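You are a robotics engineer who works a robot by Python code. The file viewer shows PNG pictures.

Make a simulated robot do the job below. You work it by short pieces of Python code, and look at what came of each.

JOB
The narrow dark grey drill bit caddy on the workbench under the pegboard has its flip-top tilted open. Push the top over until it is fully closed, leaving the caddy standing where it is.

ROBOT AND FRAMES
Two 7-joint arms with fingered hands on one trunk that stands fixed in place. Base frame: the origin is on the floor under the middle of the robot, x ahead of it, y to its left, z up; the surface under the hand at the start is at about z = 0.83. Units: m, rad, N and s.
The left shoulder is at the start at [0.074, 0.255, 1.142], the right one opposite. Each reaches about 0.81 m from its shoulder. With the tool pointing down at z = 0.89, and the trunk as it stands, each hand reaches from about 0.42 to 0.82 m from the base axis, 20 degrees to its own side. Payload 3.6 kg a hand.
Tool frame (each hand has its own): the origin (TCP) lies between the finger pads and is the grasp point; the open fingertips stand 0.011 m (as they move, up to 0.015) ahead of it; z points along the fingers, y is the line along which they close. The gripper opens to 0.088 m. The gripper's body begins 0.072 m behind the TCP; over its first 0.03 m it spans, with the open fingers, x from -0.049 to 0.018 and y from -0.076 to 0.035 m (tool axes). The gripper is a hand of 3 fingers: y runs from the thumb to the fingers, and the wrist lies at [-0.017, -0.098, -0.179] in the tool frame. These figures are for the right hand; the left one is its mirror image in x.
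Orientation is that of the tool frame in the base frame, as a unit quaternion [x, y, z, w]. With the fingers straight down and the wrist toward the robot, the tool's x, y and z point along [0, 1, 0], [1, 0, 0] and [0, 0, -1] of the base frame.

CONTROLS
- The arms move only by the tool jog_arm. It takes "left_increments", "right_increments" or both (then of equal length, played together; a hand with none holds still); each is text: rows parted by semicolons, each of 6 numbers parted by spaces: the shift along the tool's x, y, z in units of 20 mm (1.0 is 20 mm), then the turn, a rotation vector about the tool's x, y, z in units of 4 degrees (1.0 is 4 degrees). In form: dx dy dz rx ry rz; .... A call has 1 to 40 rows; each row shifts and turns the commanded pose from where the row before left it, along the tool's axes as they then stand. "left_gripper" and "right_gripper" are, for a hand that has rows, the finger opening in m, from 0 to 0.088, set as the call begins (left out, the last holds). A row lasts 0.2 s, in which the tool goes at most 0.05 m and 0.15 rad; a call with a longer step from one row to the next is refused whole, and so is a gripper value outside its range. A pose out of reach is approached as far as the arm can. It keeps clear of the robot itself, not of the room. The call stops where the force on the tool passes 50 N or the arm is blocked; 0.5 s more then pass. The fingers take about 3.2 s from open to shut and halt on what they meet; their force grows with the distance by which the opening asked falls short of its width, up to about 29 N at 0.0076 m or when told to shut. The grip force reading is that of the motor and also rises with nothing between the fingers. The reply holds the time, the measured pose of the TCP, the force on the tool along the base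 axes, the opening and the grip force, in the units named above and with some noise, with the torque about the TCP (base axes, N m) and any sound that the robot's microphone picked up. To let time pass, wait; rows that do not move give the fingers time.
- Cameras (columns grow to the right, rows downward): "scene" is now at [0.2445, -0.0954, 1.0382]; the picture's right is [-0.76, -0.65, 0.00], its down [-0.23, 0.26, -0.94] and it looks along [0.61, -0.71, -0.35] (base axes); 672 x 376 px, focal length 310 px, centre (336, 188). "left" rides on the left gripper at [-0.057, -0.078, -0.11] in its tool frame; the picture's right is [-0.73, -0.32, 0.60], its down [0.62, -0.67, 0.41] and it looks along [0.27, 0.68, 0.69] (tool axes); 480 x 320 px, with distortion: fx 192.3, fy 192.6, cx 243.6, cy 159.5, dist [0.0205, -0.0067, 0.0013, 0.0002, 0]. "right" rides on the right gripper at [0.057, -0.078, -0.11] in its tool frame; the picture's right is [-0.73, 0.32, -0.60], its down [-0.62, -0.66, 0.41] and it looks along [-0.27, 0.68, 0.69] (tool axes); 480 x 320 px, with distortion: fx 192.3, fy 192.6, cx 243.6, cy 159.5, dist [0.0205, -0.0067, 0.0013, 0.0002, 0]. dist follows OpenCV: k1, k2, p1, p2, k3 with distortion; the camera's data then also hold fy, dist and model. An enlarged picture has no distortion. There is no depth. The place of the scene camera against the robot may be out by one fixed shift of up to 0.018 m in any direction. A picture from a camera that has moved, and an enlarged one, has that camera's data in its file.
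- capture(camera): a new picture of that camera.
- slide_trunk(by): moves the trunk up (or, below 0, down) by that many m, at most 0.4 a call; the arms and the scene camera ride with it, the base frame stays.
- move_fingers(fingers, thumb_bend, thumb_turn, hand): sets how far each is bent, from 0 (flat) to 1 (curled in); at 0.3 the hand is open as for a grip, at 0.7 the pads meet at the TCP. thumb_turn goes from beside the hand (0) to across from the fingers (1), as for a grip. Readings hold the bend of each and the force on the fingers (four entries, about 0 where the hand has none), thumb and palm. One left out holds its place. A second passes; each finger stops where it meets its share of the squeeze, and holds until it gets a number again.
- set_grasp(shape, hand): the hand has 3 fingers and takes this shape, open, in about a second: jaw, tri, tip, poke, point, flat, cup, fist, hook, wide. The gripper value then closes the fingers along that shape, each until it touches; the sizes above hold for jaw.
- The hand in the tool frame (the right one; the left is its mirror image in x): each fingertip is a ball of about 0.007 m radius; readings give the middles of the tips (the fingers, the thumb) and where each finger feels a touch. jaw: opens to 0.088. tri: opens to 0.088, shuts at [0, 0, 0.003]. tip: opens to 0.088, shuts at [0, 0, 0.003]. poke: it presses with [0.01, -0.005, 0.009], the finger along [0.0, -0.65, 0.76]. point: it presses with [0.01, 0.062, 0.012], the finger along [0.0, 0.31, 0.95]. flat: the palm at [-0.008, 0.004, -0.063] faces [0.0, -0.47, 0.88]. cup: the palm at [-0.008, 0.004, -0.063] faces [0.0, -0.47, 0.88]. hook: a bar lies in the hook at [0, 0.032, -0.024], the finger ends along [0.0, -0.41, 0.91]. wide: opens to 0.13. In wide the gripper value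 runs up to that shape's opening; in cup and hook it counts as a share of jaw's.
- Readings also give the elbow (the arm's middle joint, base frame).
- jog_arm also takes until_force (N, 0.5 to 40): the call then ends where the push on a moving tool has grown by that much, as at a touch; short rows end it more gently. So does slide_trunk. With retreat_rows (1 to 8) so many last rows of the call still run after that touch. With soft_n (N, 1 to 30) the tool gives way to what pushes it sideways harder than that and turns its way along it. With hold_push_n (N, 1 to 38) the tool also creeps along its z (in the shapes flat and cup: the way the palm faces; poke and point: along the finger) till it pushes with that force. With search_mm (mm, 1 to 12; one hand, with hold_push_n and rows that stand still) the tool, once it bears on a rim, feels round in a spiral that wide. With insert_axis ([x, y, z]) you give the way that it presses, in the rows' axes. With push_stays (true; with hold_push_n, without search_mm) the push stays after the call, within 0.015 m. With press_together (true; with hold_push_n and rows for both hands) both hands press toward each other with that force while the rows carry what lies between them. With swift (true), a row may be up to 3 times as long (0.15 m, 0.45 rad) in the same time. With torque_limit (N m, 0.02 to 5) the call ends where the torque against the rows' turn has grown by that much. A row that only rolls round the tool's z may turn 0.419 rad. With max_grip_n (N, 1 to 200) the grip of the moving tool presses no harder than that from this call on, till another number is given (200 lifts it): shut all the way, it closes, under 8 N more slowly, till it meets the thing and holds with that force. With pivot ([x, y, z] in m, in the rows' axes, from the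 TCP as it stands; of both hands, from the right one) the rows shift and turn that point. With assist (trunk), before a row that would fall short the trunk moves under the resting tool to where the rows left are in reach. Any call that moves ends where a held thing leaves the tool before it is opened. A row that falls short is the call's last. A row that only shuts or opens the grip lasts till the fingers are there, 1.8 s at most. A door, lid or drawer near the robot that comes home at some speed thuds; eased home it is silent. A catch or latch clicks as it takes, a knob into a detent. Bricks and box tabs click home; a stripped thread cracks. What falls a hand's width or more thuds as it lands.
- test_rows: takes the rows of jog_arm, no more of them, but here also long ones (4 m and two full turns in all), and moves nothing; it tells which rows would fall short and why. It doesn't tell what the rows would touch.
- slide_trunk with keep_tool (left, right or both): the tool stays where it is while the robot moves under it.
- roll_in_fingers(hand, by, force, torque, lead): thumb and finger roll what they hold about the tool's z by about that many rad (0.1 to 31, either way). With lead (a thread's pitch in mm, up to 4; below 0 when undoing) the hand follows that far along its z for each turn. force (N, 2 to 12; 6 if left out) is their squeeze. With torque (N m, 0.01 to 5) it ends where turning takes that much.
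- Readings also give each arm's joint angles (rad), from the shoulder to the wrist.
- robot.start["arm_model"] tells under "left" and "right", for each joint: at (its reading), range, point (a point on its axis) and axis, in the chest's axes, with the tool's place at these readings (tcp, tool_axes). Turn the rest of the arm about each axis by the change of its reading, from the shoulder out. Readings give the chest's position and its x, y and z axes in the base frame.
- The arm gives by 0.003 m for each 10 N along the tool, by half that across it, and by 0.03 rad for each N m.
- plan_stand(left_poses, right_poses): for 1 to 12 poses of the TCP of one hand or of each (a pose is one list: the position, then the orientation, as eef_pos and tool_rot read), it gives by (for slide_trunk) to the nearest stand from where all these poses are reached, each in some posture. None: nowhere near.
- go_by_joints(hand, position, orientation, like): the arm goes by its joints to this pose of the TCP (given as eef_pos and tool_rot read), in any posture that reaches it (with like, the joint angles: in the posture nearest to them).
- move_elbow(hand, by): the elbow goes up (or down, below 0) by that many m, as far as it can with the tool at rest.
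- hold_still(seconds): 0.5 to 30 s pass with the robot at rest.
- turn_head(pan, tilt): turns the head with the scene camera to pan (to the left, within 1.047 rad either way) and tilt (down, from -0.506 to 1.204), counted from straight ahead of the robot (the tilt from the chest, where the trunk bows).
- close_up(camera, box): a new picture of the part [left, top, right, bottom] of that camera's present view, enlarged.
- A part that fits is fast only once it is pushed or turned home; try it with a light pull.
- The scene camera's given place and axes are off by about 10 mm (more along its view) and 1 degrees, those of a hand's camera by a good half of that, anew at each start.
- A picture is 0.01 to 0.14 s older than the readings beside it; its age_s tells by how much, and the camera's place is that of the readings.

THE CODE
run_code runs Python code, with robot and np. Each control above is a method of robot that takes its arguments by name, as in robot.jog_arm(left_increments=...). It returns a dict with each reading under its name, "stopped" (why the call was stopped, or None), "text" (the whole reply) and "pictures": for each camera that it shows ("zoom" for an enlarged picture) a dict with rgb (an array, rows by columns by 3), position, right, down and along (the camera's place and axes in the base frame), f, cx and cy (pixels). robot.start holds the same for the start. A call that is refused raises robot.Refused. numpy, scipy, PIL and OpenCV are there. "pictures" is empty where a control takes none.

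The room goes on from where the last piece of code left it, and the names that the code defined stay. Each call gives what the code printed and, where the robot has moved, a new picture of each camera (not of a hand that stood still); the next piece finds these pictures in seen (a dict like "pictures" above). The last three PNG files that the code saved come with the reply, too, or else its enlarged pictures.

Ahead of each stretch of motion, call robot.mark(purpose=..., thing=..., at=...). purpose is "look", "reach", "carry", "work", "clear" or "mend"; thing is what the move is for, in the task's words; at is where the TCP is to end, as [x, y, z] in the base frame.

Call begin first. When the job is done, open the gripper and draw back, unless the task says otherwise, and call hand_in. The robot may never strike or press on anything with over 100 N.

Request:
begin()

```text
The code runs in /workdir/runs/start0.
time: 0.0
left_eef_pos: [0.4862, -0.0406, 1.1064]
left_tool_rot: [0.708, 0.707, 0.0, -0.001]
left_contact_force: [0.5, 0.1, 0.6]
left_moment: [0.0, 0.02, 0.0]
left_opening: 0.0876
left_grip_force: 0.0
left_shape: jaw
left_bend: [0.3, 0.3, 0.97]
left_finger forces: [0.0, 0.0, 0.0, 0.1, 0.1, 0.0]
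left_fingertips: [[-0.0095, 0.0509, 0.0028], [0.0103, 0.051, 0.0028], [-0.0004, -0.0515, 0.0011]]
left_joint angles: [1.71, 0.017, -1.093, 1.696, 0.908, -2.016, 1.36]
left_elbow: [0.3844, 0.2345, 1.1551]
right_eef_pos: [0.3933, -0.4116, 1.1891]
right_tool_rot: [0.707, 0.707, 0.0, -0.002]
right_contact_force: [0.6, 0.2, -0.1]
right_moment: [0.0, 0.03, 0.01]
right_opening: 0.0877
right_grip_force: 0.1
right_shape: jaw
right_bend: [0.3, 0.3, 0.97]
right_finger forces: [0.1, 0.0, 0.0, 0.1, 0.0, 0.0]
right_fingertips: [[0.01, 0.0507, 0.0025], [-0.0103, 0.0509, 0.0028], [0.0004, -0.051, 0.0006]]
right_joint angles: [0.394, 1.778, 0.443, 2.058, 1.759, -1.518, 0.565]
right_elbow: [0.08, -0.5551, 1.2226]
trunk travel left (down, up): [-0.286, 0.472]
chest position: [0.0584, -0.0014, 1.1436]
chest axes: [[0.9895, 0.0002, -0.1447], [0.0, 1.0, 0.0014], [0.1447, -0.0014, 0.9895]]
head pan, tilt: [-0.857, 0.351]
at 0 s; pictures: scene, right, left
```

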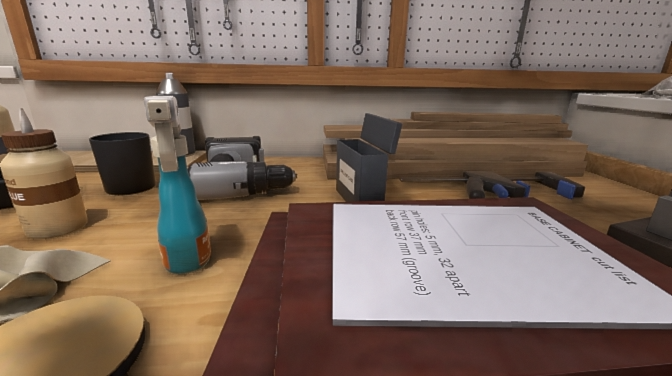

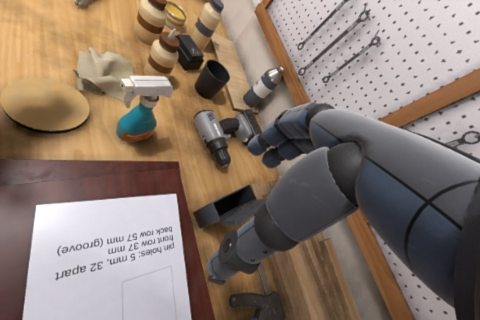

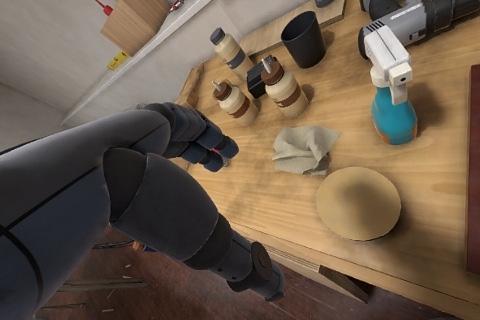

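```python
from PIL import Image
s=robot.start
print(s.keys())
for k,p in s['pictures'].items():
    print(k,{a:(b if a!='rgb' else b.shape) for a,b in p.items()})
z1=robot.close_up(camera='scene',box=[310,100,430,215])
print(z1['text'])
z2=robot.close_up(camera='right',box=[175,165,285,255])
for z in (z1,z2):
    print({a:(b if a!='rgb' else b.shape) for a,b in z['pictures']['zoom'].items()})
print(s['arm_model'])
```

```text
dict_keys(['stopped', 'text', 'time', 'left_eef_pos', 'left_tool_rot', 'left_contact_force', 'left_moment', 'left_opening', 'left_grip_force', 'left_shape', 'left_bend', 'left_finger forces', 'left_fingertips', 'left_joint angles', 'left_elbow', 'right_eef_pos', 'right_tool_rot', 'right_contact_force', 'right_moment', 'right_opening', 'right_grip_force', 'right_shape', 'right_bend', 'right_finger forces', 'right_fingertips', 'right_joint angles', 'right_elbow', 'trunk travel left (down, up)', 'chest position', 'chest axes', 'head pan, tilt', 'pictures', 'arm_model'])
scene {'position': array([ 0.2445, -0.0954,  1.0382]), 'right': array([-0.7559, -0.6547,  0.0014]), 'down': array([-0.2279,  0.2611, -0.938 ]), 'along': array([ 0.6138, -0.7094, -0.3465]), 'f': 310.0, 'cx': 336.0, 'cy': 188.0, 'age_s': 0.031, 'rgb': (376, 672, 3)}
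right {'position': array([ 0.3151, -0.3538,  1.2987]), 'right': array([ 0.3192, -0.7354,  0.5978]), 'down': array([-0.6667, -0.6225, -0.4099]), 'along': array([ 0.6736, -0.2677, -0.689 ]), 'f': 192.3, 'cx': 243.6, 'cy': 159.5, 'fy': 192.6, 'dist': array([ 0.0205, -0.0067,  0.0013,  0.0002,  0.    ]), 'model': 'radial', 'age_s': 0.022, 'rgb': (320, 480, 3)}
left {'position': array([ 0.4089, -0.0988,  1.2156]), 'right': array([-0.3195, -0.7328, -0.6007]), 'down': array([-0.6651,  0.625 , -0.4087]), 'along': array([ 0.6749,  0.269 , -0.6871]), 'f': 192.3, 'cx': 243.6, 'cy': 159.5, 'fy': 192.6, 'dist': array([ 0.0205, -0.0067,  0.0013,  0.0002,  0.    ]), 'model': 'radial', 'age_s': 0.024, 'rgb': (320, 480, 3)}
3.27 times; it has an f, cx and cy of its own
{'position': array([ 0.2445, -0.0954,  1.0382]), 'right': array([-0.7559, -0.6547,  0.0014]), 'down': array([-0.2279,  0.2611, -0.938 ]), 'along': array([ 0.6138, -0.7094, -0.3465]), 'f': 1013.4, 'cx': 224.8, 'cy': 287.7, 'age_s': 0.031, 'rgb': (376, 672, 3)}
{'position': array([ 0.3151, -0.3538,  1.2987]), 'right': array([ 0.3192, -0.7354,  0.5978]), 'down': array([-0.6667, -0.6225, -0.4099]), 'along': array([ 0.6736, -0.2677, -0.689 ]), 'f': 689.2, 'cx': 288.5, 'cy': -19.5, 'age_s': 0.022, 'rgb': (320, 480, 3)}
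{'left': {'at': [1.7099, 0.0178, -1.09205, 1.69733, 0.90757, -2.0162, 1.36014], 'range': [[-1.15192, 2.96706], [-0.40143, 2.56563], [-2.56563, 2.56563], [0.03491, 2.51327], [-2.86234, 2.86234], [-2.00713, 2.00713], [-3.00197, 3.00197]], 'point': [[0.0164, 0.1882, 0.0002], [0.0164, 0.2562, 0.0001], [0.1091, 0.2579, 0.0134], [0.3238, 0.236, 0.0577], [0.3362, 0.1519, 0.1039], [0.302, -0.0208, 0.1896], [0.3412, -0.0208, 0.151]], 'axis': [[-0.0002, -1.0, 0.0014], [-0.1416, 0.0014, 0.9899], [-0.9898, -0.0179, -0.1416], [0.1338, -0.4619, -0.8768], [0.1742, 0.8819, -0.438], [-0.6864, -0.2102, -0.6962], [-0.7122, 0.0007, 0.7019]], 'slides': [False, False, False, False, False, False, False], 'tcp': [0.425, -0.0377, 0.027], 'tool_axes': [[-0.0002, 1.0, -0.0013], [0.9892, 0.0004, 0.1464], [0.1464, -0.0013, -0.9892]]}, 'right': {'at': [0.39497, 1.77814, 0.44384, 2.05705, 1.75842, -1.51809, 0.56601], 'range': [[-1.15192, 2.96706], [-0.40143, 2.56563], [-2.56563, 2.56563], [0.03491, 2.51327], [-2.86234, 2.86234], [-2.00713, 2.00713], [-3.00197, 3.00197]], 'point': [[0.0163, -0.1849, 0.0008], [0.0163, -0.253, 0.0009], [0.0088, -0.3445, 0.0188], [0.0109, -0.5556, 0.082], [0.076, -0.5302, 0.1488], [0.1992, -0.4252, 0.259], [0.2384, -0.4253, 0.2204]], 'axis': [[-0.0002, -1.0, 0.0014], [-0.9218, -0.0004, -0.3876], [-0.08, -0.9783, 0.1911], [-0.7384, 0.187, 0.6479], [0.6294, 0.5362, 0.5625], [0.3757, -0.8436, 0.3837], [0.7125, -0.0018, -0.7017]], 'slides': [False, False, False, False, False, False, False], 'tcp': [0.3222, -0.4088, 0.0963], 'tool_axes': [[0.0006, 1.0, -0.0019], [0.9892, -0.0004, 0.1467], [0.1467, -0.002, -0.9892]]}}
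at 0 s; pictures: 002_zoom.png, 003_zoom.png
```

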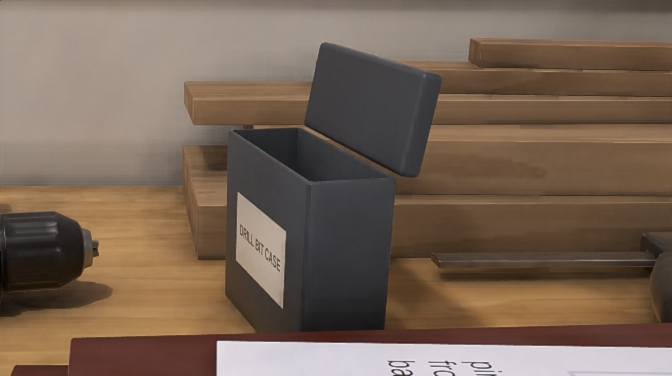

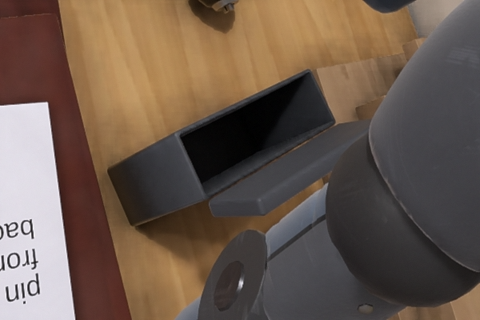

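```python
import cv2
def ray(p,u,v):
    if 'dist' in p and p.get('dist') is not None:
        K=np.array([[p['f'],0,p['cx']],[0,p['fy'],p['cy']],[0,0,1.]])
        x,y=cv2.undistortPoints(np.array([[[u,v]]],float),K,np.array(p['dist'])).ravel()
    else:
        x,y=(u-p['cx'])/p['f'],(v-p['cy'])/p['f']
    d=p['along']+x*p['right']+y*p['down']
    return np.array(p['position']),d/np.linalg.norm(d)
def tri(*rays):
    A=np.zeros((3,3));b=np.zeros(3)
    for o,d in rays:
        M=np.eye(3)-np.outer(d,d);A+=M;b+=M@o
    X=np.linalg.solve(A,b)
    return X,[np.linalg.norm(np.cross(X-o,d)) for o,d in rays]
def onz(p,u,v,z):
    o,d=ray(p,u,v);return o+d*(z-o[2])/d[2]
def proj(p,X):
    d=np.array(X)-p['position'];zz=d@p['along']
    return np.array([p['cx']+p['f']*(d@p['right'])/zz,p['cy']+p.get('fy',p['f'])*(d@p['down'])/zz])
np.set_printoptions(precision=4,suppress=True)
S=z1['pictures']['zoom'];Rz=z2['pictures']['zoom']
pts={'TFN':((309,183),(179,133)),'TFF':((229,131),(311,68)),'TBN':((395,178),(207,199)),'TBF':((301,128),(335,123)),'lidTopN_in':((424,73),(258,201)),'lidTopN_out':((441,77),(264,214)),'lidBotN_out':((418,176),(213,216))}
for k,(a,b) in pts.items():
    print(k,*tri(ray(S,*a),ray(Rz,*b)))
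print(onz(Rz,108,169,.83),onz(Rz,132,225,.83),onz(S,226,293,.83))
z3=robot.close_up(camera='scene',box=[330,108,410,170])
z4=robot.close_up(camera='right',box=[187,180,267,233])
Image.fromarray(z3['pictures']['zoom']['rgb']).resize((1344,752),Image.LANCZOS).save('a.png')
Image.fromarray(z4['pictures']['zoom']['rgb']).resize((1440,960),Image.LANCZOS).save('b.png')
```

```text
TFN [ 0.523  -0.4796  0.9169] [np.float64(0.0004837439776624441), np.float64(0.0004837439776623216)]
TFF [ 0.6336 -0.5499  0.9163] [np.float64(0.0008507664466274704), np.float64(0.0008507664466274215)]
TBN [ 0.4978 -0.516   0.9167] [np.float64(0.00045118433630512295), np.float64(0.00045118433630483395)]
TBF [ 0.6069 -0.586   0.9162] [np.float64(0.0011144324966054925), np.float64(0.0011144324966054083)]
lidTopN_in [ 0.4901 -0.5236  0.9674] [np.float64(0.0004414522994041439), np.float64(0.0004414522994041318)]
lidTopN_out [ 0.4862 -0.5316  0.9652] [np.float64(0.00028041225761202726), np.float64(0.0002804122576120467)]
lidBotN_out [ 0.4902 -0.5241  0.9175] [np.float64(8.584860463305204e-05), np.float64(8.584860463292144e-05)]
[ 0.5146 -0.4739  0.83  ] [ 0.4912 -0.5091  0.83  ] [ 0.6069 -0.5154  0.83  ]
at 0 s; pictures: a.png, b.png
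```

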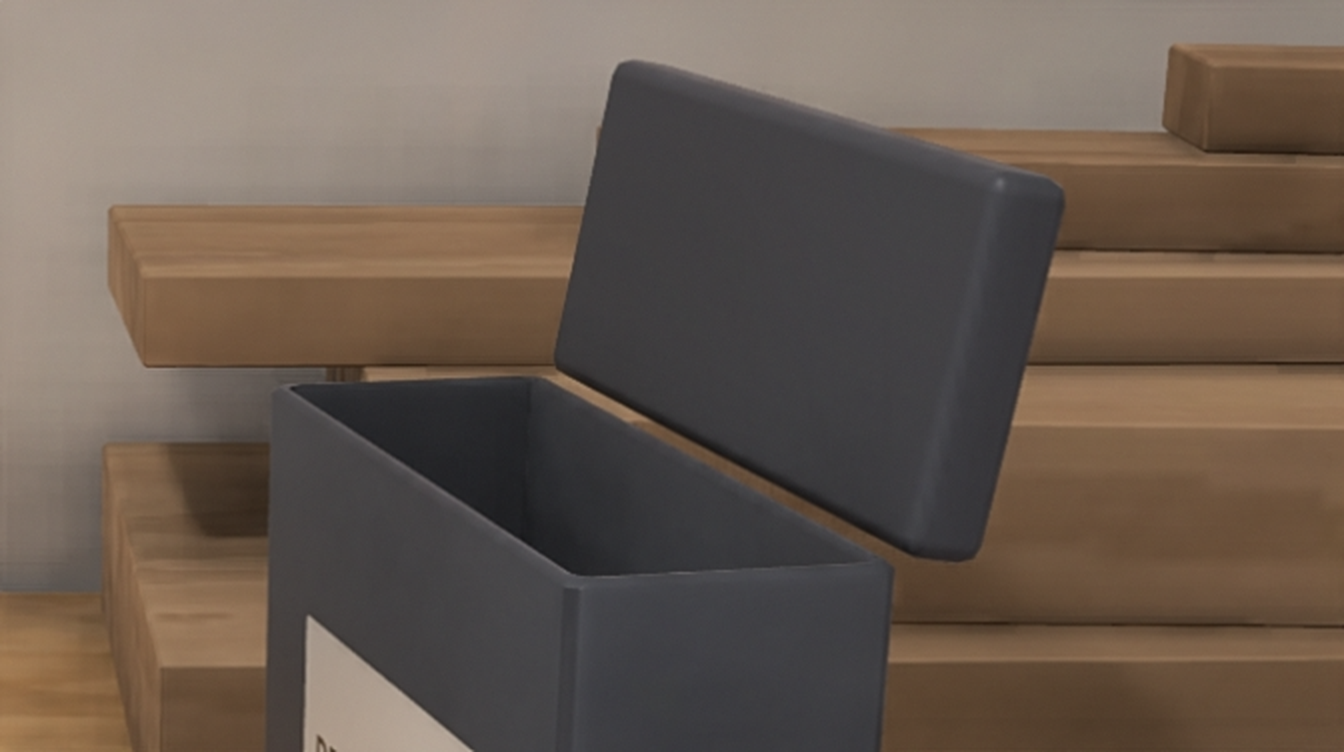

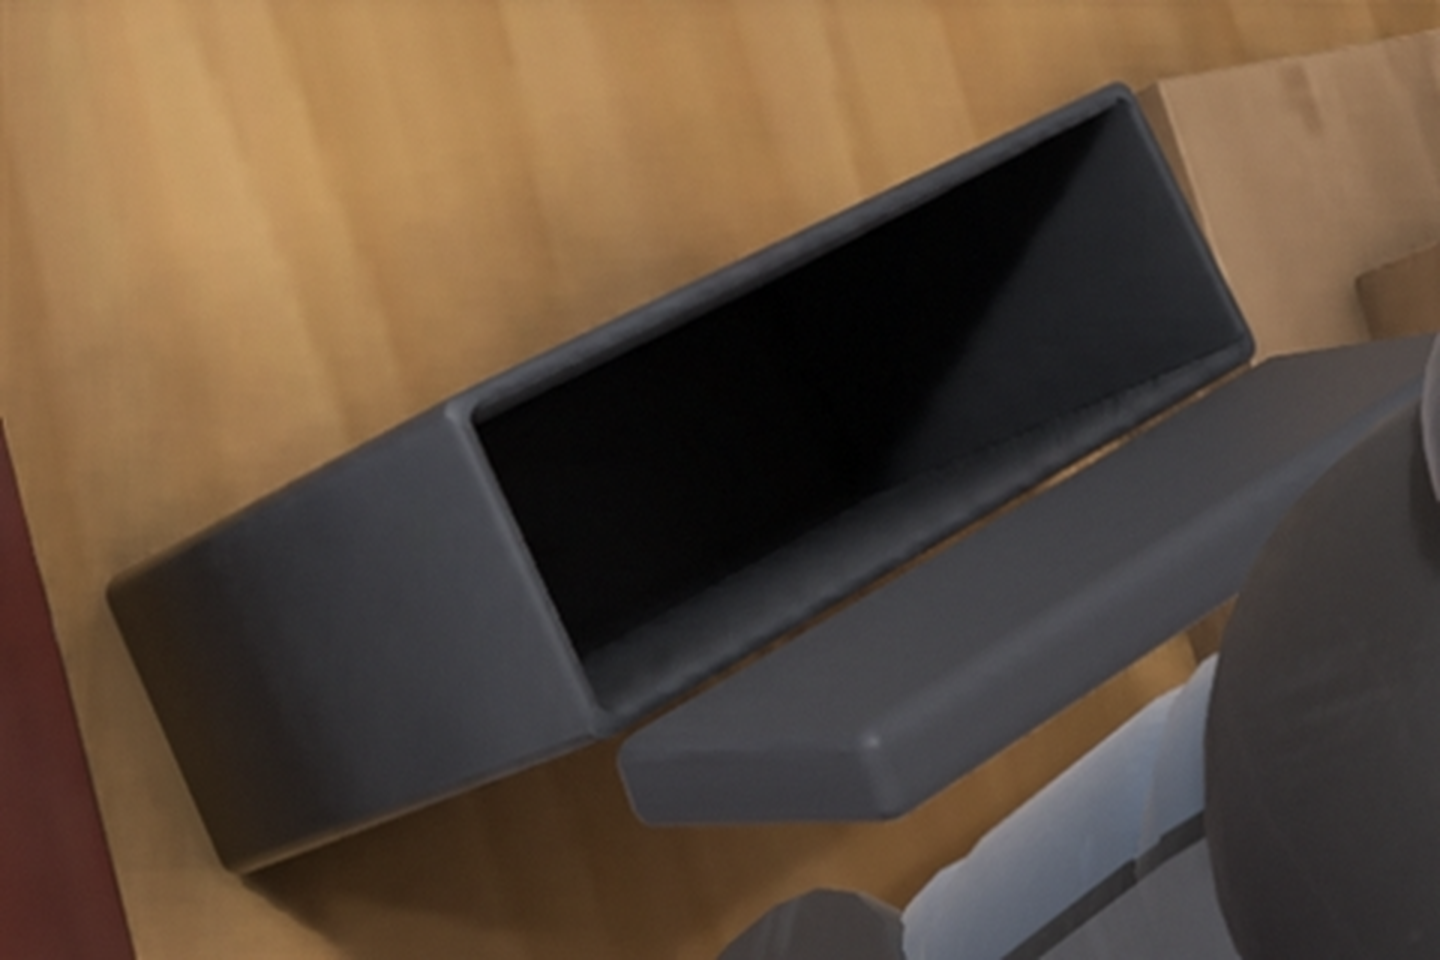

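```python
from scipy.spatial.transform import Rotation as Rot, Slerp
def rows_from(p0,R0,poses):
    out=[];p=np.array(p0,float);R=R0
    for q,Q in poses:
        d=R.inv().apply(np.array(q)-p)/0.02
        r=np.degrees((R.inv()*Q).as_rotvec())/4
        out.append(' '.join('%.4f'%v for v in (*d,*r)));p=np.array(q);R=Q
    return '; '.join(out)
yaw=np.radians(-33)
a=np.array([np.cos(yaw),np.sin(yaw),0]);n=np.array([-np.sin(yaw),np.cos(yaw),0]);up=np.array([0,0,1.])
H=np.array([0.552,-0.551,0.917])
Rd=Rot.from_matrix(np.c_[n,a,-up])*Rot.from_euler('x',8,degrees=True)
print('finger dir',Rd.apply([0,.31,.95]))
tipT=np.array([0.01,0.060,0.005])
hover_tip=H-0.045*n+0.095*up-0.0*a
ph=hover_tip-Rd.apply(tipT)
p0=np.array(s['right_eef_pos']);R0=Rot.from_quat(s['right_tool_rot'])
def smooth(p0,R0,p1,R1,N,ctrl=None):
    sl=Slerp([0,1],Rot.concatenate([R0,R1]));o=[]
    for i in range(1,N+1):
        t=i/N;t=t*t*(3-2*t)
        q=p0+(p1-p0)*t if ctrl is None else (1-t)**2*p0+2*t*(1-t)*ctrl+t*t*p1
        o.append((q,sl(t)))
    return o
path=smooth(p0,R0,ph,Rd,12,ctrl=np.array([ph[0]-0.01,ph[1]+0.02,1.13]))
print(ph, 'wrist',ph+Rd.apply([-0.017,-0.098,-0.179]))
more=[(H-0.04*n+0.04*up-Rd.apply(tipT),Rd),(H+0.035*n+0.015*up-Rd.apply(tipT),Rd)]
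print(robot.test_rows(right_increments=rows_from(p0,R0,path+more))['text'])
# surroundings
P=s['pictures']
print('wood corner',tri(ray(S,197,259),ray(Rz,318,68)))
print('clamp bar end',onz(S,433,260,.83))
```

```text
finger dir [ 0.1466 -0.0952 -0.9839]
[ 0.4728 -0.5651  1.0253] wrist [ 0.403  -0.5401  1.2162]
every row is in reach
right fingertips at the last pose, as now bent (base frame): [[0.565, -0.517, 0.938], [0.554, -0.534, 0.938], [0.475, -0.471, 0.953]]
wood corner (array([ 0.7313, -0.6198,  0.7987]), [np.float64(0.004666267982250678), np.float64(0.0046662679822507495)])
clamp bar end [ 0.5463 -0.6481  0.83  ]
at 0 s; pictures: scene
```

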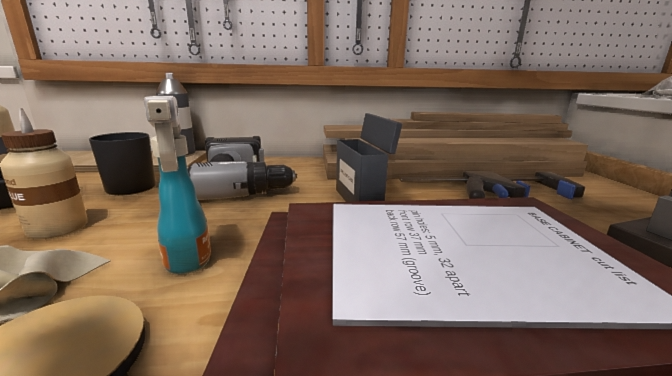

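```python
robot.mark(purpose='reach',thing='flip-top of the drill bit caddy',at=ph.tolist())
r=robot.set_grasp(shape='point',hand='right')
r=robot.jog_arm(right_increments=rows_from(p0,R0,path))
print(r['text'])
cmd_p,cmd_R=ph.copy(),Rd
r_h=r
z5=robot.close_up(camera='scene',box=[300,60,460,210])
```

```text
time: 5.3
left_eef_pos: [0.4861, -0.0402, 1.1061]
left_tool_rot: [0.708, 0.707, 0.0, -0.001]
left_contact_force: [0.4, -0.1, -0.4]
left_moment: [0.0, 0.01, 0.0]
left_opening: 0.0876
left_grip_force: 0.1
left_shape: jaw
left_bend: [0.3, 0.3, 0.97]
left_finger forces: [0.1, 0.1, 0.1, 0.0, 0.0, 0.1]
left_fingertips: [[-0.0095, 0.0509, 0.0028], [0.0103, 0.051, 0.0028], [-0.0004, -0.0515, 0.0011]]
left_joint angles: [1.709, 0.019, -1.093, 1.7, 0.908, -2.018, 1.36]
left_elbow: [0.3836, 0.234, 1.1556]
right_eef_pos: [0.4727, -0.5651, 1.0274]
right_tool_rot: [0.876, 0.478, -0.034, -0.058]
right_contact_force: [-0.3, -0.5, -0.4]
right_moment: [0.0, 0.02, -0.01]
right_opening: 0.0826
right_grip_force: 0.1
right_shape: point
right_bend: [0.66, 0.98, 0.6]
right_finger forces: [0.0, 0.1, 0.0, 0.1, 0.0, 0.0]
right_fingertips: [[0.0101, 0.0102, 0.0062], [-0.0098, 0.0105, 0.0057], [0.0209, 0.0197, -0.0216]]
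right_joint angles: [0.021, 1.759, 0.197, 1.714, 1.403, -1.246, 0.801]
right_elbow: [0.1114, -0.5594, 1.2002]
right joints allow a turn about the tool's z of: [2.269, -2.094]
trunk travel left (down, up): [-0.286, 0.472]
chest position: [0.0586, -0.0016, 1.1436]
chest axes: [[0.9895, 0.0002, -0.1448], [0.0, 1.0, 0.0016], [0.1448, -0.0016, 0.9895]]
head pan, tilt: [-0.857, 0.351]
at 5 s; pictures: scene, right, 010_zoom.png
```

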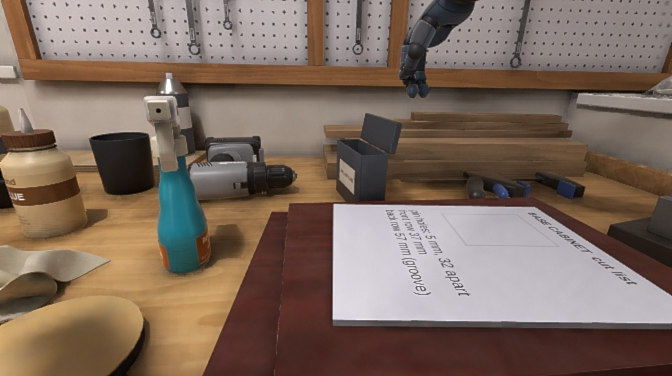

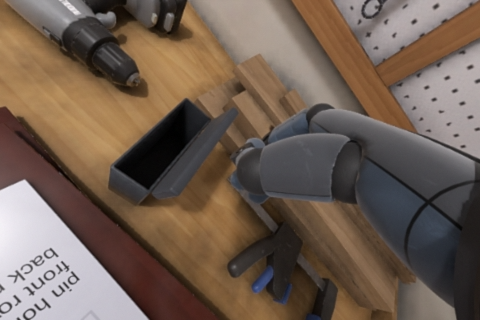

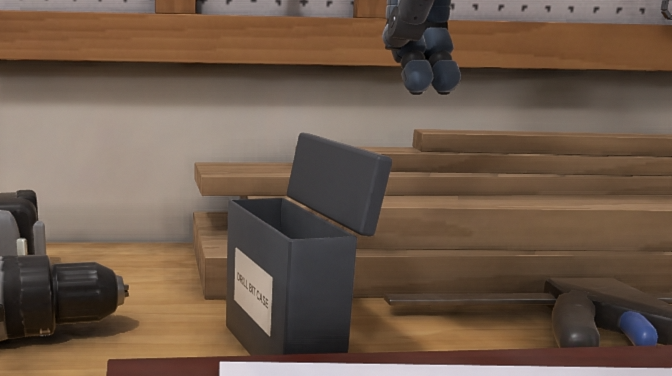

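```python
z6=robot.close_up(camera='right',box=[95,85,275,215])
z7=robot.close_up(camera='scene',box=[360,45,470,130])
Z6=z6['pictures']['zoom'];Z7=z7['pictures']['zoom']
print({k:v for k,v in z6.items() if 'right' in k})
Image.fromarray(Z6['rgb']).resize((1440,960),Image.LANCZOS).save('a.png')
pm=np.array(r['right_eef_pos']);Rm=Rot.from_quat(r['right_tool_rot'])
im=cv2.resize(Z7['rgb'],None,fx=2,fy=2,interpolation=cv2.INTER_CUBIC)
for t in r['right_fingertips']:
    X=pm+Rm.apply(t);u=proj(Z7,X)*2;print(X,u, proj(Z6,X)*3)
    cv2.circle(im,(int(u[0]),int(u[1])),int(2*Z7['f']*0.007/((X-Z7['position'])@Z7['along'])),(255,0,0),1)
Image.fromarray(im).save('b.png')
```

```text
{}
[ 0.4859 -0.5616  1.0198] [667.2411 363.2235] [1091.756   718.3815]
[ 0.4755 -0.5786  1.0204] [765.7648 358.9508] [1228.1274  820.5749]
[ 0.5029 -0.5596  1.0461] [587.5534 204.9801] [1206.1381  485.1114]
at 5 s; pictures: a.png, b.png
```

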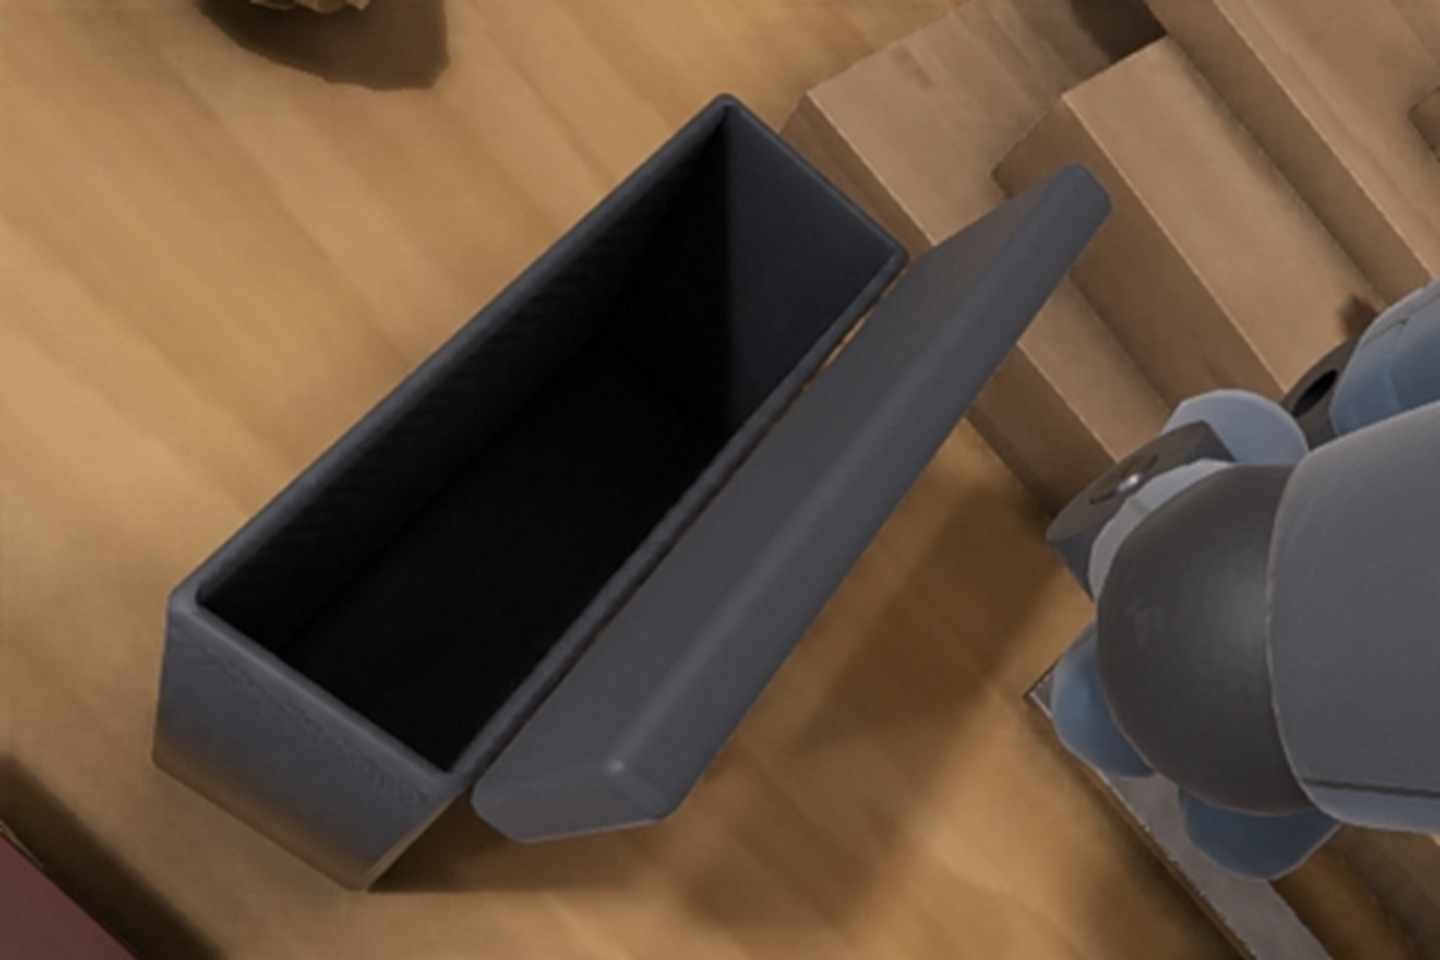

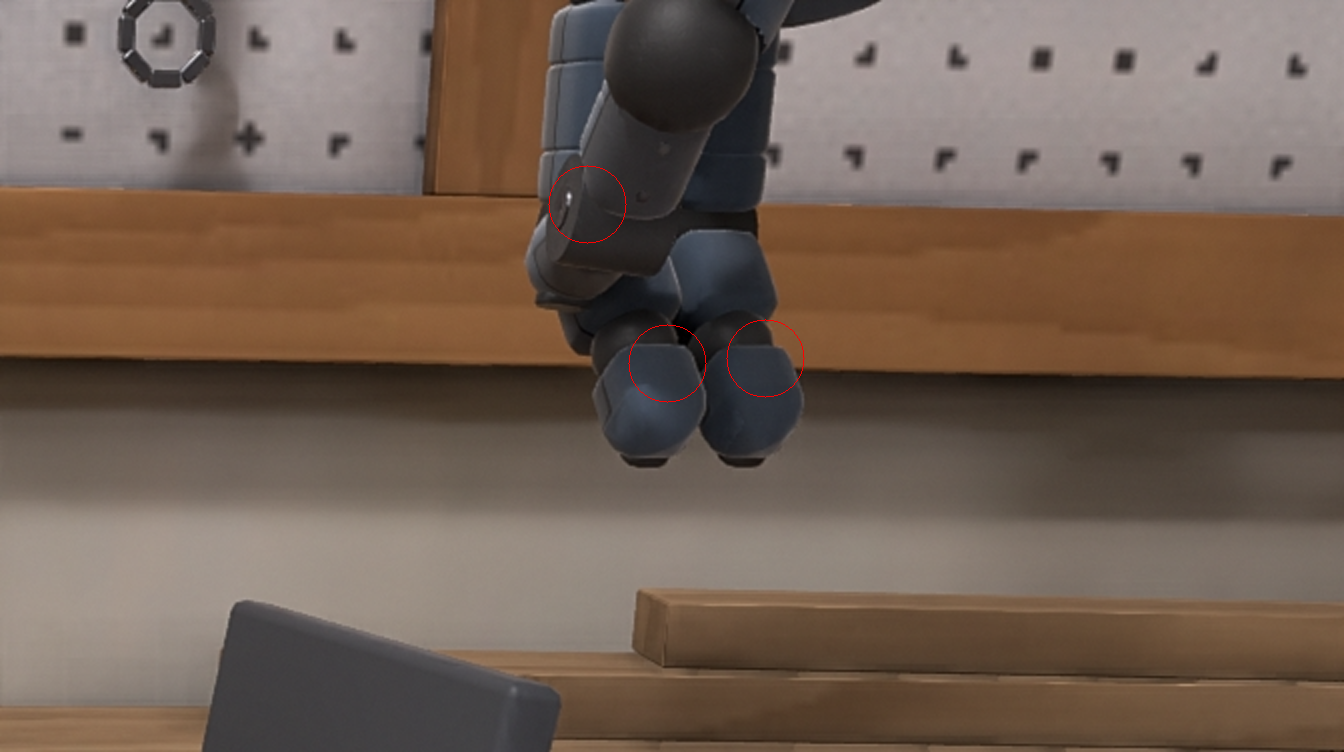

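```python
from scipy.optimize import least_squares
Z3=z3['pictures']['zoom'];Z4=z4['pictures']['zoom']
def cam(p,e):
    M=np.c_[p['right'],p['down'],p['along']]
    q=dict(p);q['position']=p['position']+M@e[:3];M=M@Rot.from_rotvec(e[3:]).as_matrix()
    q['right'],q['down'],q['along']=M.T;return q
def model(b):
    x,y,yw,L,W,z0,zt,n1,h1,n2,h2,n3,h3,n4,h4=b
    A=np.array([np.cos(yw),np.sin(yw),0]);N=np.array([-np.sin(yw),np.cos(yw),0]);O=np.array([x,y,zt])
    f=lambda i,j,k:O+i*A+j*N+k*up
    return dict(TFN=f(-L/2,W,0),TFF=f(L/2,W,0),TBN=f(-L/2,0,0),TBF=f(L/2,0,0),BFN=f(-L/2,W,z0-zt),BBN=f(-L/2,0,z0-zt),BFF=f(L/2,W,z0-zt),
      LTIN=f(-L/2,n1,h1),LTON=f(-L/2,n2,h2),LBIN=f(-L/2,n3,h3),LBON=f(-L/2,n4,h4),LTIF=f(L/2,n1,h1),LTOF=f(L/2,n2,h2),LBIF=f(L/2,n3,h3),
      F1=pm+Rm.apply(r_h['right_fingertips'][0]),F2=pm+Rm.apply(r_h['right_fingertips'][1]))
obs=[(Z3,0,2,dict(TFN=(570,583),TFF=(274,386),TBN=(893,564),TBF=(540,375),LTIN=(1000,178),LTON=(1066,183),LBIN=(913,555),LBON=(978,563),LTIF=(617,60),LBIF=(553,367))),
(S,0,1,dict(BFF=(226,293))),
(Z7,0,2,dict(F1=(646,420),F2=(744,419))),
(Z4,1,3,dict(TFN=(455,404),TFF=(1125,80),TBN=(598,738),TBF=(1256,354),BFN=(105,592),BBN=(232,874),LTIN=(868,735),LTON=(895,821),LBIN=(615,750),LBON=(642,827))),
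(Z6,1,3,dict(TFN=(172,600),TFF=(725,90),TBN=(452,792),TBF=(911,256),BFN=(152,765),BBN=(362,892),LTIN=(612,765),LTON=(672,820),LBIN=(468,798),LBON=(520,845),LTIF=(1078,158),LTOF=(1116,203),F1=(1115,712),F2=(1255,815)))]
def res(v):
    m=model(v[12:]);o=[]
    for p,c,k,d in obs:
        q=cam(p,v[6*c:6*c+6])
        for nm,uv in d.items():
            sg=0.0015 if c==0 else (0.012 if nm[0]=='F' else 0.002)
            o+=list((proj(q,m[nm])-np.array(uv)/k)/p['f']/sg)
    o+=list(v[:3]/0.011)+list(v[3:6]/0.015)+list(v[6:9]/0.005)+list(v[9:12]/0.009)+[(v[17]-0.83)/0.01]
    return np.array(o)
v0=np.r_[np.zeros(12),0.55,-0.55,yaw,.13,.044,.83,.925,-.01,.05,-.02,.048,-.002,.003,-.011,0]
sol=least_squares(res,v0,x_scale=0.01);v=sol.x
sd=np.sqrt(np.diag(np.linalg.inv(sol.jac.T@sol.jac)))
print(sol.cost,v[:12],v[12:],sd[12:],sep='\n')
```

```text
14.776186659321532
[ 0.0031 -0.0065  0.0056  0.0077  0.0061 -0.0092 -0.003   0.0029 -0.0037
  0.0069  0.0078 -0.0009]
[ 0.5439 -0.5453 -0.5732  0.1289  0.0436  0.8303  0.93   -0.0103  0.0484
 -0.0199  0.0467 -0.0019  0.0012 -0.0115 -0.001 ]
[0.0012 0.0016 0.0054 0.0011 0.0005 0.0021 0.0012 0.0004 0.0007 0.0004
 0.0007 0.0004 0.0006 0.0004 0.0007]
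at 5 s; pictures: none, as the robot has not moved
```

```python
H=np.array([v[12],v[13],v[18]])
tipT=np.array([0.0101,0.0102,0.0062])
def T(nn,hh,aa=-0.004): return H+nn*n+hh*up+aa*a-Rd.apply(tipT)
p1=T(-0.040,0.039)
path=smooth(cmd_p,Rd,p1,Rd,8,ctrl=T(-0.048,0.065))
robot.mark(purpose='reach',thing='flip-top of the drill bit caddy',at=p1.tolist())
r=robot.jog_arm(right_increments=rows_from(cmd_p,Rd,path));cmd_p=p1
def state(r):
    X=np.array(r['right_eef_pos'])+Rot.from_quat(r['right_tool_rot']).apply(r['right_fingertips'][0])-H
    print(r['stopped'],'tip n,h,a',np.array([X@n,X[2],X@a]),r['right_contact_force'],r['right_finger forces'],r['right_fingertips'],[ (k,r[k]) for k in r if 'sound' in k or 'touch' in k])
state(r)
if r['stopped'] is None and max(r['right_finger forces'])<0.5:
    p2=T(-0.015,0.040)
    robot.mark(purpose='work',thing='flip-top of the drill bit caddy',at=p2.tolist())
    r=robot.jog_arm(right_increments=rows_from(p1,Rd,[(p1+(p2-p1)*i/6,Rd) for i in range(1,7)]),until_force=3);cmd_p=p2
    state(r)
z=robot.close_up(camera='scene',box=[310,100,430,215])
```

```text
None tip n,h,a [-0.0403  0.0414 -0.0036] [-1.4, 0.3, 0.1] [0.0, 0.0, 0.0, 0.1, 0.0, 0.0] [[0.0101, 0.0102, 0.0062], [-0.0098, 0.0105, 0.0057], [0.0209, 0.0197, -0.0216]] []
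None tip n,h,a [-0.0138  0.0431 -0.0019] [-0.1, 0.6, 0.7] [0.1, 0.0, 0.1, 0.0, 0.1, 0.0] [[0.0101, 0.0102, 0.0062], [-0.0098, 0.0105, 0.0057], [0.0209, 0.0197, -0.0216]] []
at 9 s; pictures: scene, right, 016_zoom.png
```

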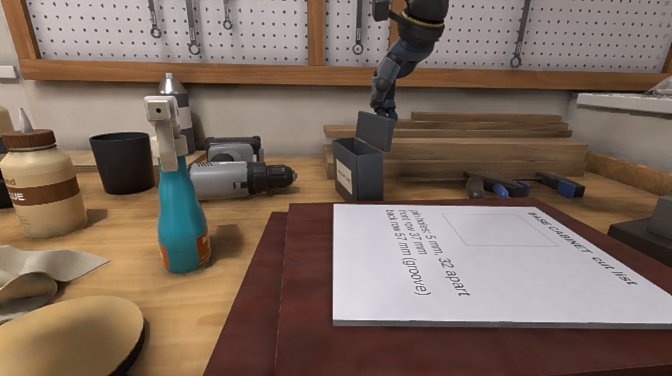

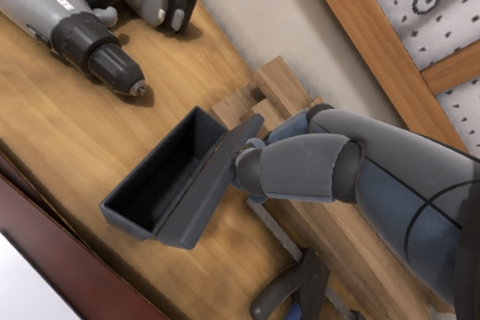

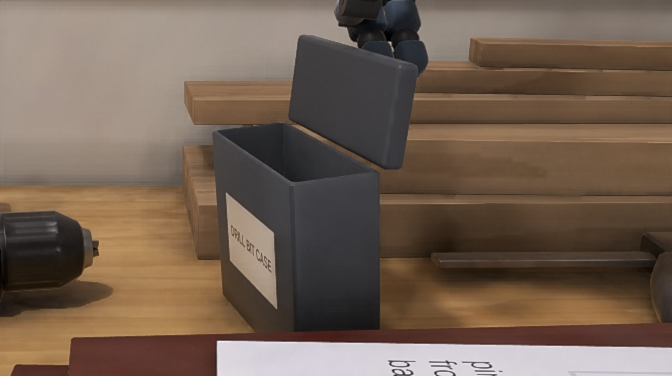

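```python
def tipnh(r):
    X=np.array(r['right_eef_pos'])+Rot.from_quat(r['right_tool_rot']).apply(tipT)-H
    return np.array([X@n,X[2],X@a])
def go(pts,**kw):
    global r
    c=tipnh(r);Rm=Rot.from_quat(r['right_tool_rot']);p=np.array(r['right_eef_pos'])
    poses=[(p+(q[0]-c[0])*n+(q[1]-c[1])*up,Rm) for q in pts]
    r=robot.jog_arm(right_increments=rows_from(p,Rm,poses),**kw);state(r);return r
robot.mark(purpose='mend',thing='drill bit caddy',at=T(-0.0135,0.060).tolist())
go([(-0.017,0.043),(-0.021,0.043),(-0.025,0.0435),(-0.0285,0.045),(-0.031,0.049),(-0.030,0.055),(-0.026,0.060),(-0.019,0.062),(-0.0135,0.060)])
def look():
    global Zs,Zh
    Zs=robot.close_up(camera='scene',box=[315,95,425,205])['pictures']['zoom']
    Zh=robot.close_up(camera='right',box=[85,90,295,260])['pictures']['zoom']
def wire(th,al=0,dn=0,dyaw=0,da=0):
    L,W=v[15],v[16];hh=v[18]-v[17]
    th=np.radians(th);al=np.radians(al)
    u=np.array([np.cos(th),np.sin(th)]);w=np.array([-u[1],u[0]]);h0=np.array([-0.002,0.001])
    body=np.array([(0,0),(W,0),(W,-hh),(0,-hh)]);lid=np.array([h0,h0+.048*u,h0+.048*u+.0098*w,h0+.0098*w])
    pv=np.array([W if al>0 else 0,-hh]);M=np.array([[np.cos(al),np.sin(al)],[-np.sin(al),np.cos(al)]])
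    yw=v[14]+np.radians(dyaw);A=np.array([np.cos(yw),np.sin(yw),0]);N=np.array([-np.sin(yw),np.cos(yw),0])
    return [[[H+(q[0]+dn)*N+q[1]*up+(e*L/2+da)*A for q in (sh-pv)@M.T+pv] for e in (-1,1)] for sh in (body,lid)]
def overlay(th,**kw):
    for p,c,k,fn in ((Zs,0,2,'a.png'),(Zh,1,2,'b.png')):
        q=cam(p,v[6*c:6*c+6]);im=cv2.resize(p['rgb'],None,fx=k,fy=k,interpolation=cv2.INTER_CUBIC)
        for sh in wire(th,**kw):
            for e in sh:
                for X in e: cv2.circle(im,tuple(int(round(t)) for t in proj(q,X)*k),2,(0,255,0),-1)
        for t in r['right_fingertips'][:2]:
            X=np.array(r['right_eef_pos'])+Rot.from_quat(r['right_tool_rot']).apply(t)
            cv2.circle(im,tuple(int(round(t)) for t in proj(q,X)*k),int(k*q['f']*.007/((X-q['position'])@q['along'])),(255,0,0),1)
        Image.fromarray(im).save(fn)
look();overlay(100)
```

```text
None tip n,h,a [-0.0136  0.0586 -0.0039] [0.7, -0.1, -0.3] [0.1, 0.0, 0.1, 0.1, 0.0, 0.1] [[0.0101, 0.0102, 0.0062], [-0.0098, 0.0105, 0.0057], [0.0209, 0.0191, -0.0209]] []
at 11 s; pictures: scene, right, a.png, b.png
```

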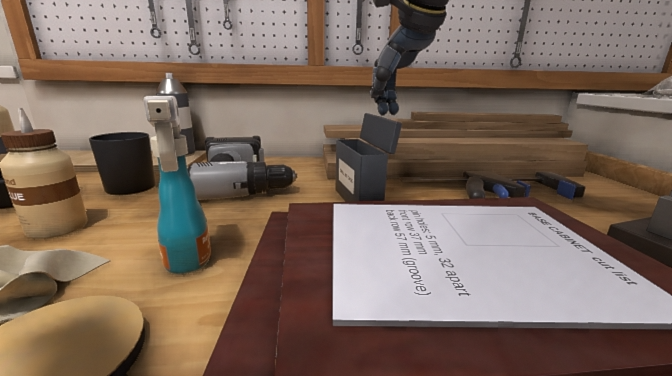

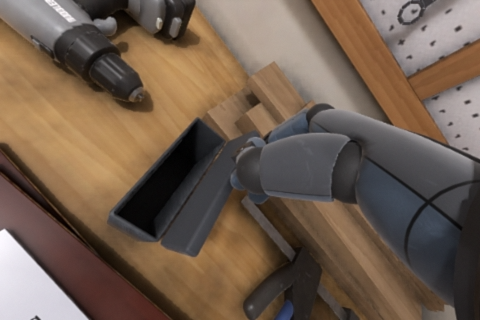

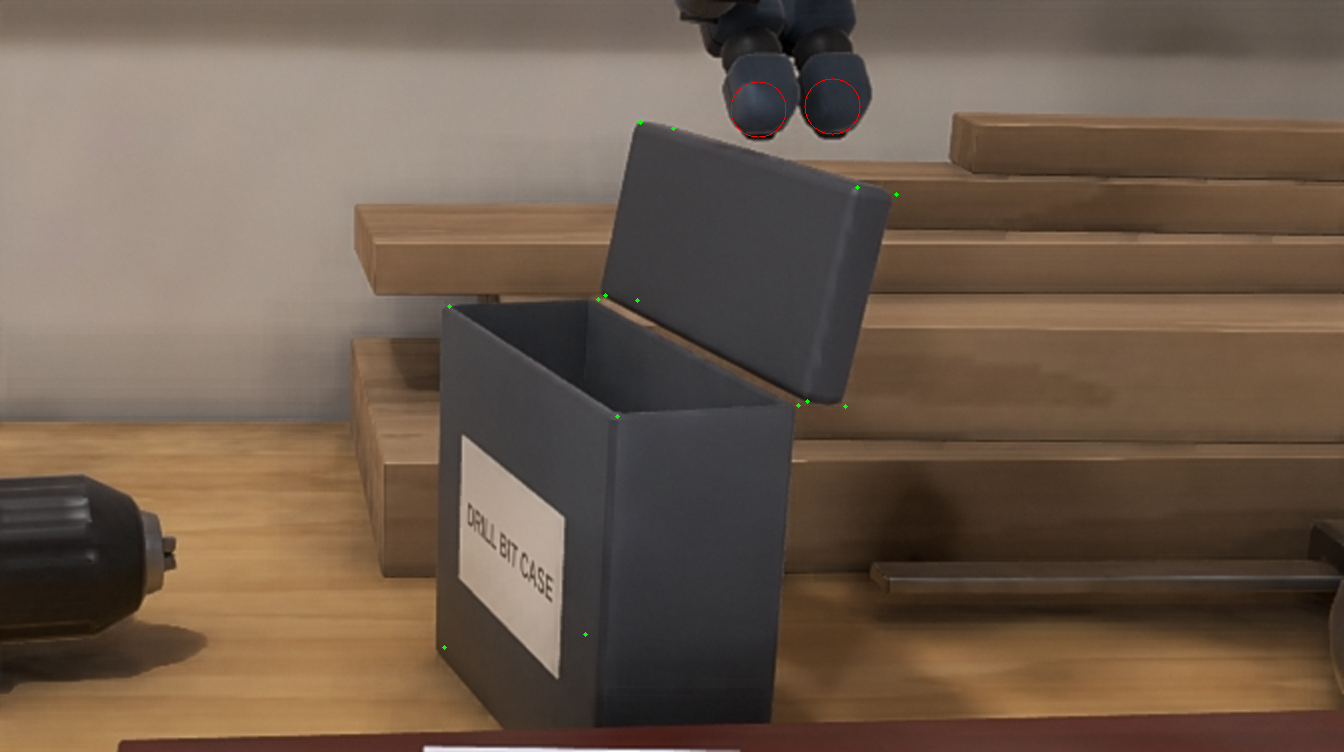

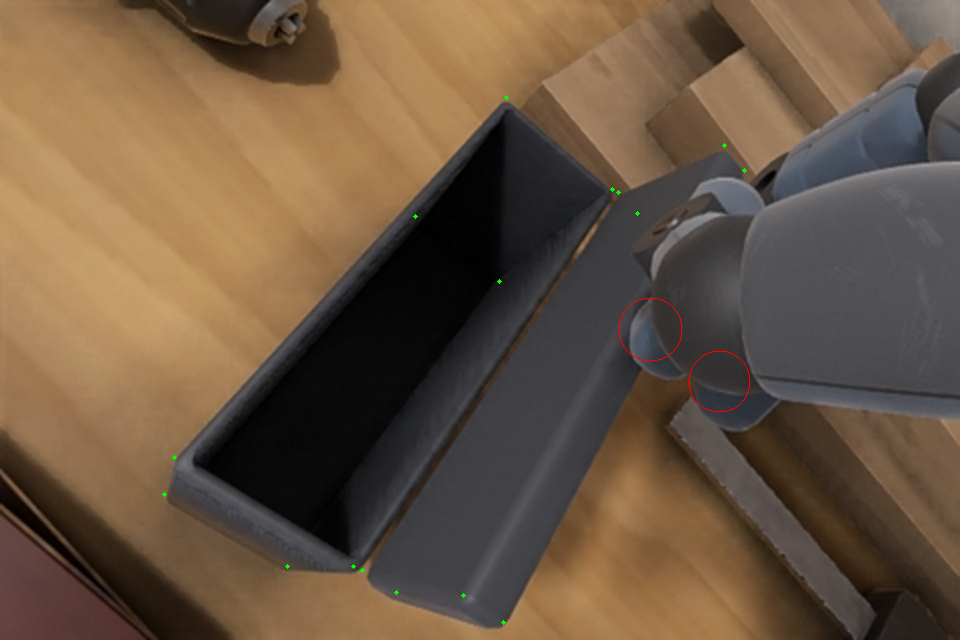

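```python
robot.mark(purpose='work',thing='flip-top of the drill bit caddy',at=T(-0.012,0.053).tolist())
go([(-0.013,0.0574),(-0.0125,0.0562)]+[(-0.0122+0.00025*i,0.0552-0.0008*i) for i in range(7)],until_force=3)
print(r['text'])
look();overlay(100)
```

```text
stopped in row 5 (right hand): the force on the tool changed by as much as was asked; the commanded pose now lies on the row's line, as far along as the tool got tip n,h,a [-0.012   0.0567 -0.0017] [-0.7, 0.4, 2.2] [2.8, 0.1, 0.0, 0.0, 0.1, 0.0] [[0.0104, 0.014, 0.0077], [-0.0093, 0.0141, 0.0071], [0.0224, 0.0203, -0.023]] [('right_touch', [[0.0143, 0.0164, 0.0154], None, None])]
time: 12.9
left_eef_pos: [0.4867, -0.0402, 1.1062]
left_tool_rot: [0.708, 0.707, 0.0, -0.001]
left_contact_force: [1.2, -0.4, -0.2]
left_moment: [-0.04, 0.02, 0.0]
left_opening: 0.0876
left_grip_force: 0.0
left_shape: jaw
left_bend: [0.3, 0.3, 0.97]
left_finger forces: [0.0, 0.1, 0.0, 0.0, 0.0, 0.0]
left_fingertips: [[-0.0095, 0.0509, 0.0028], [0.0103, 0.051, 0.0028], [-0.0004, -0.0515, 0.0011]]
left_joint angles: [1.709, 0.019, -1.093, 1.698, 0.908, -2.018, 1.36]
left_elbow: [0.3836, 0.234, 1.1556]
right_eef_pos: [0.5195, -0.5562, 0.9962]
right_tool_rot: [0.876, 0.477, -0.032, -0.058]
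right_contact_force: [-0.7, 0.4, 2.2]
right_moment: [-0.02, -0.05, 0.0]
right_opening: 0.0826
right_grip_force: 0.1
right_shape: point
right_bend: [0.62, 1.0, 0.6]
right_finger forces: [2.8, 0.1, 0.0, 0.0, 0.1, 0.0]
right_fingertips: [[0.0104, 0.014, 0.0077], [-0.0093, 0.0141, 0.0071], [0.0224, 0.0203, -0.023]]
right_touch: [[0.0143, 0.0164, 0.0154], -, -]
right_joint angles: [-0.368, 1.969, 0.318, 1.574, 1.531, -0.983, 0.857]
right_elbow: [0.1639, -0.5385, 1.2421]
right joints allow a turn about the tool's z of: [1.92, -1.571]
trunk travel left (down, up): [-0.286, 0.472]
chest position: [0.0584, -0.0013, 1.1436]
chest axes: [[0.9895, 0.0002, -0.1446], [0.0, 1.0, 0.0013], [0.1446, -0.0013, 0.9895]]
head pan, tilt: [-0.857, 0.351]
stopped in row 5 (right hand): the force on the tool changed by as much as was asked; the commanded pose now lies on the row's line, as far along as the tool got
at 13 s; pictures: scene, a.png, b.png
```

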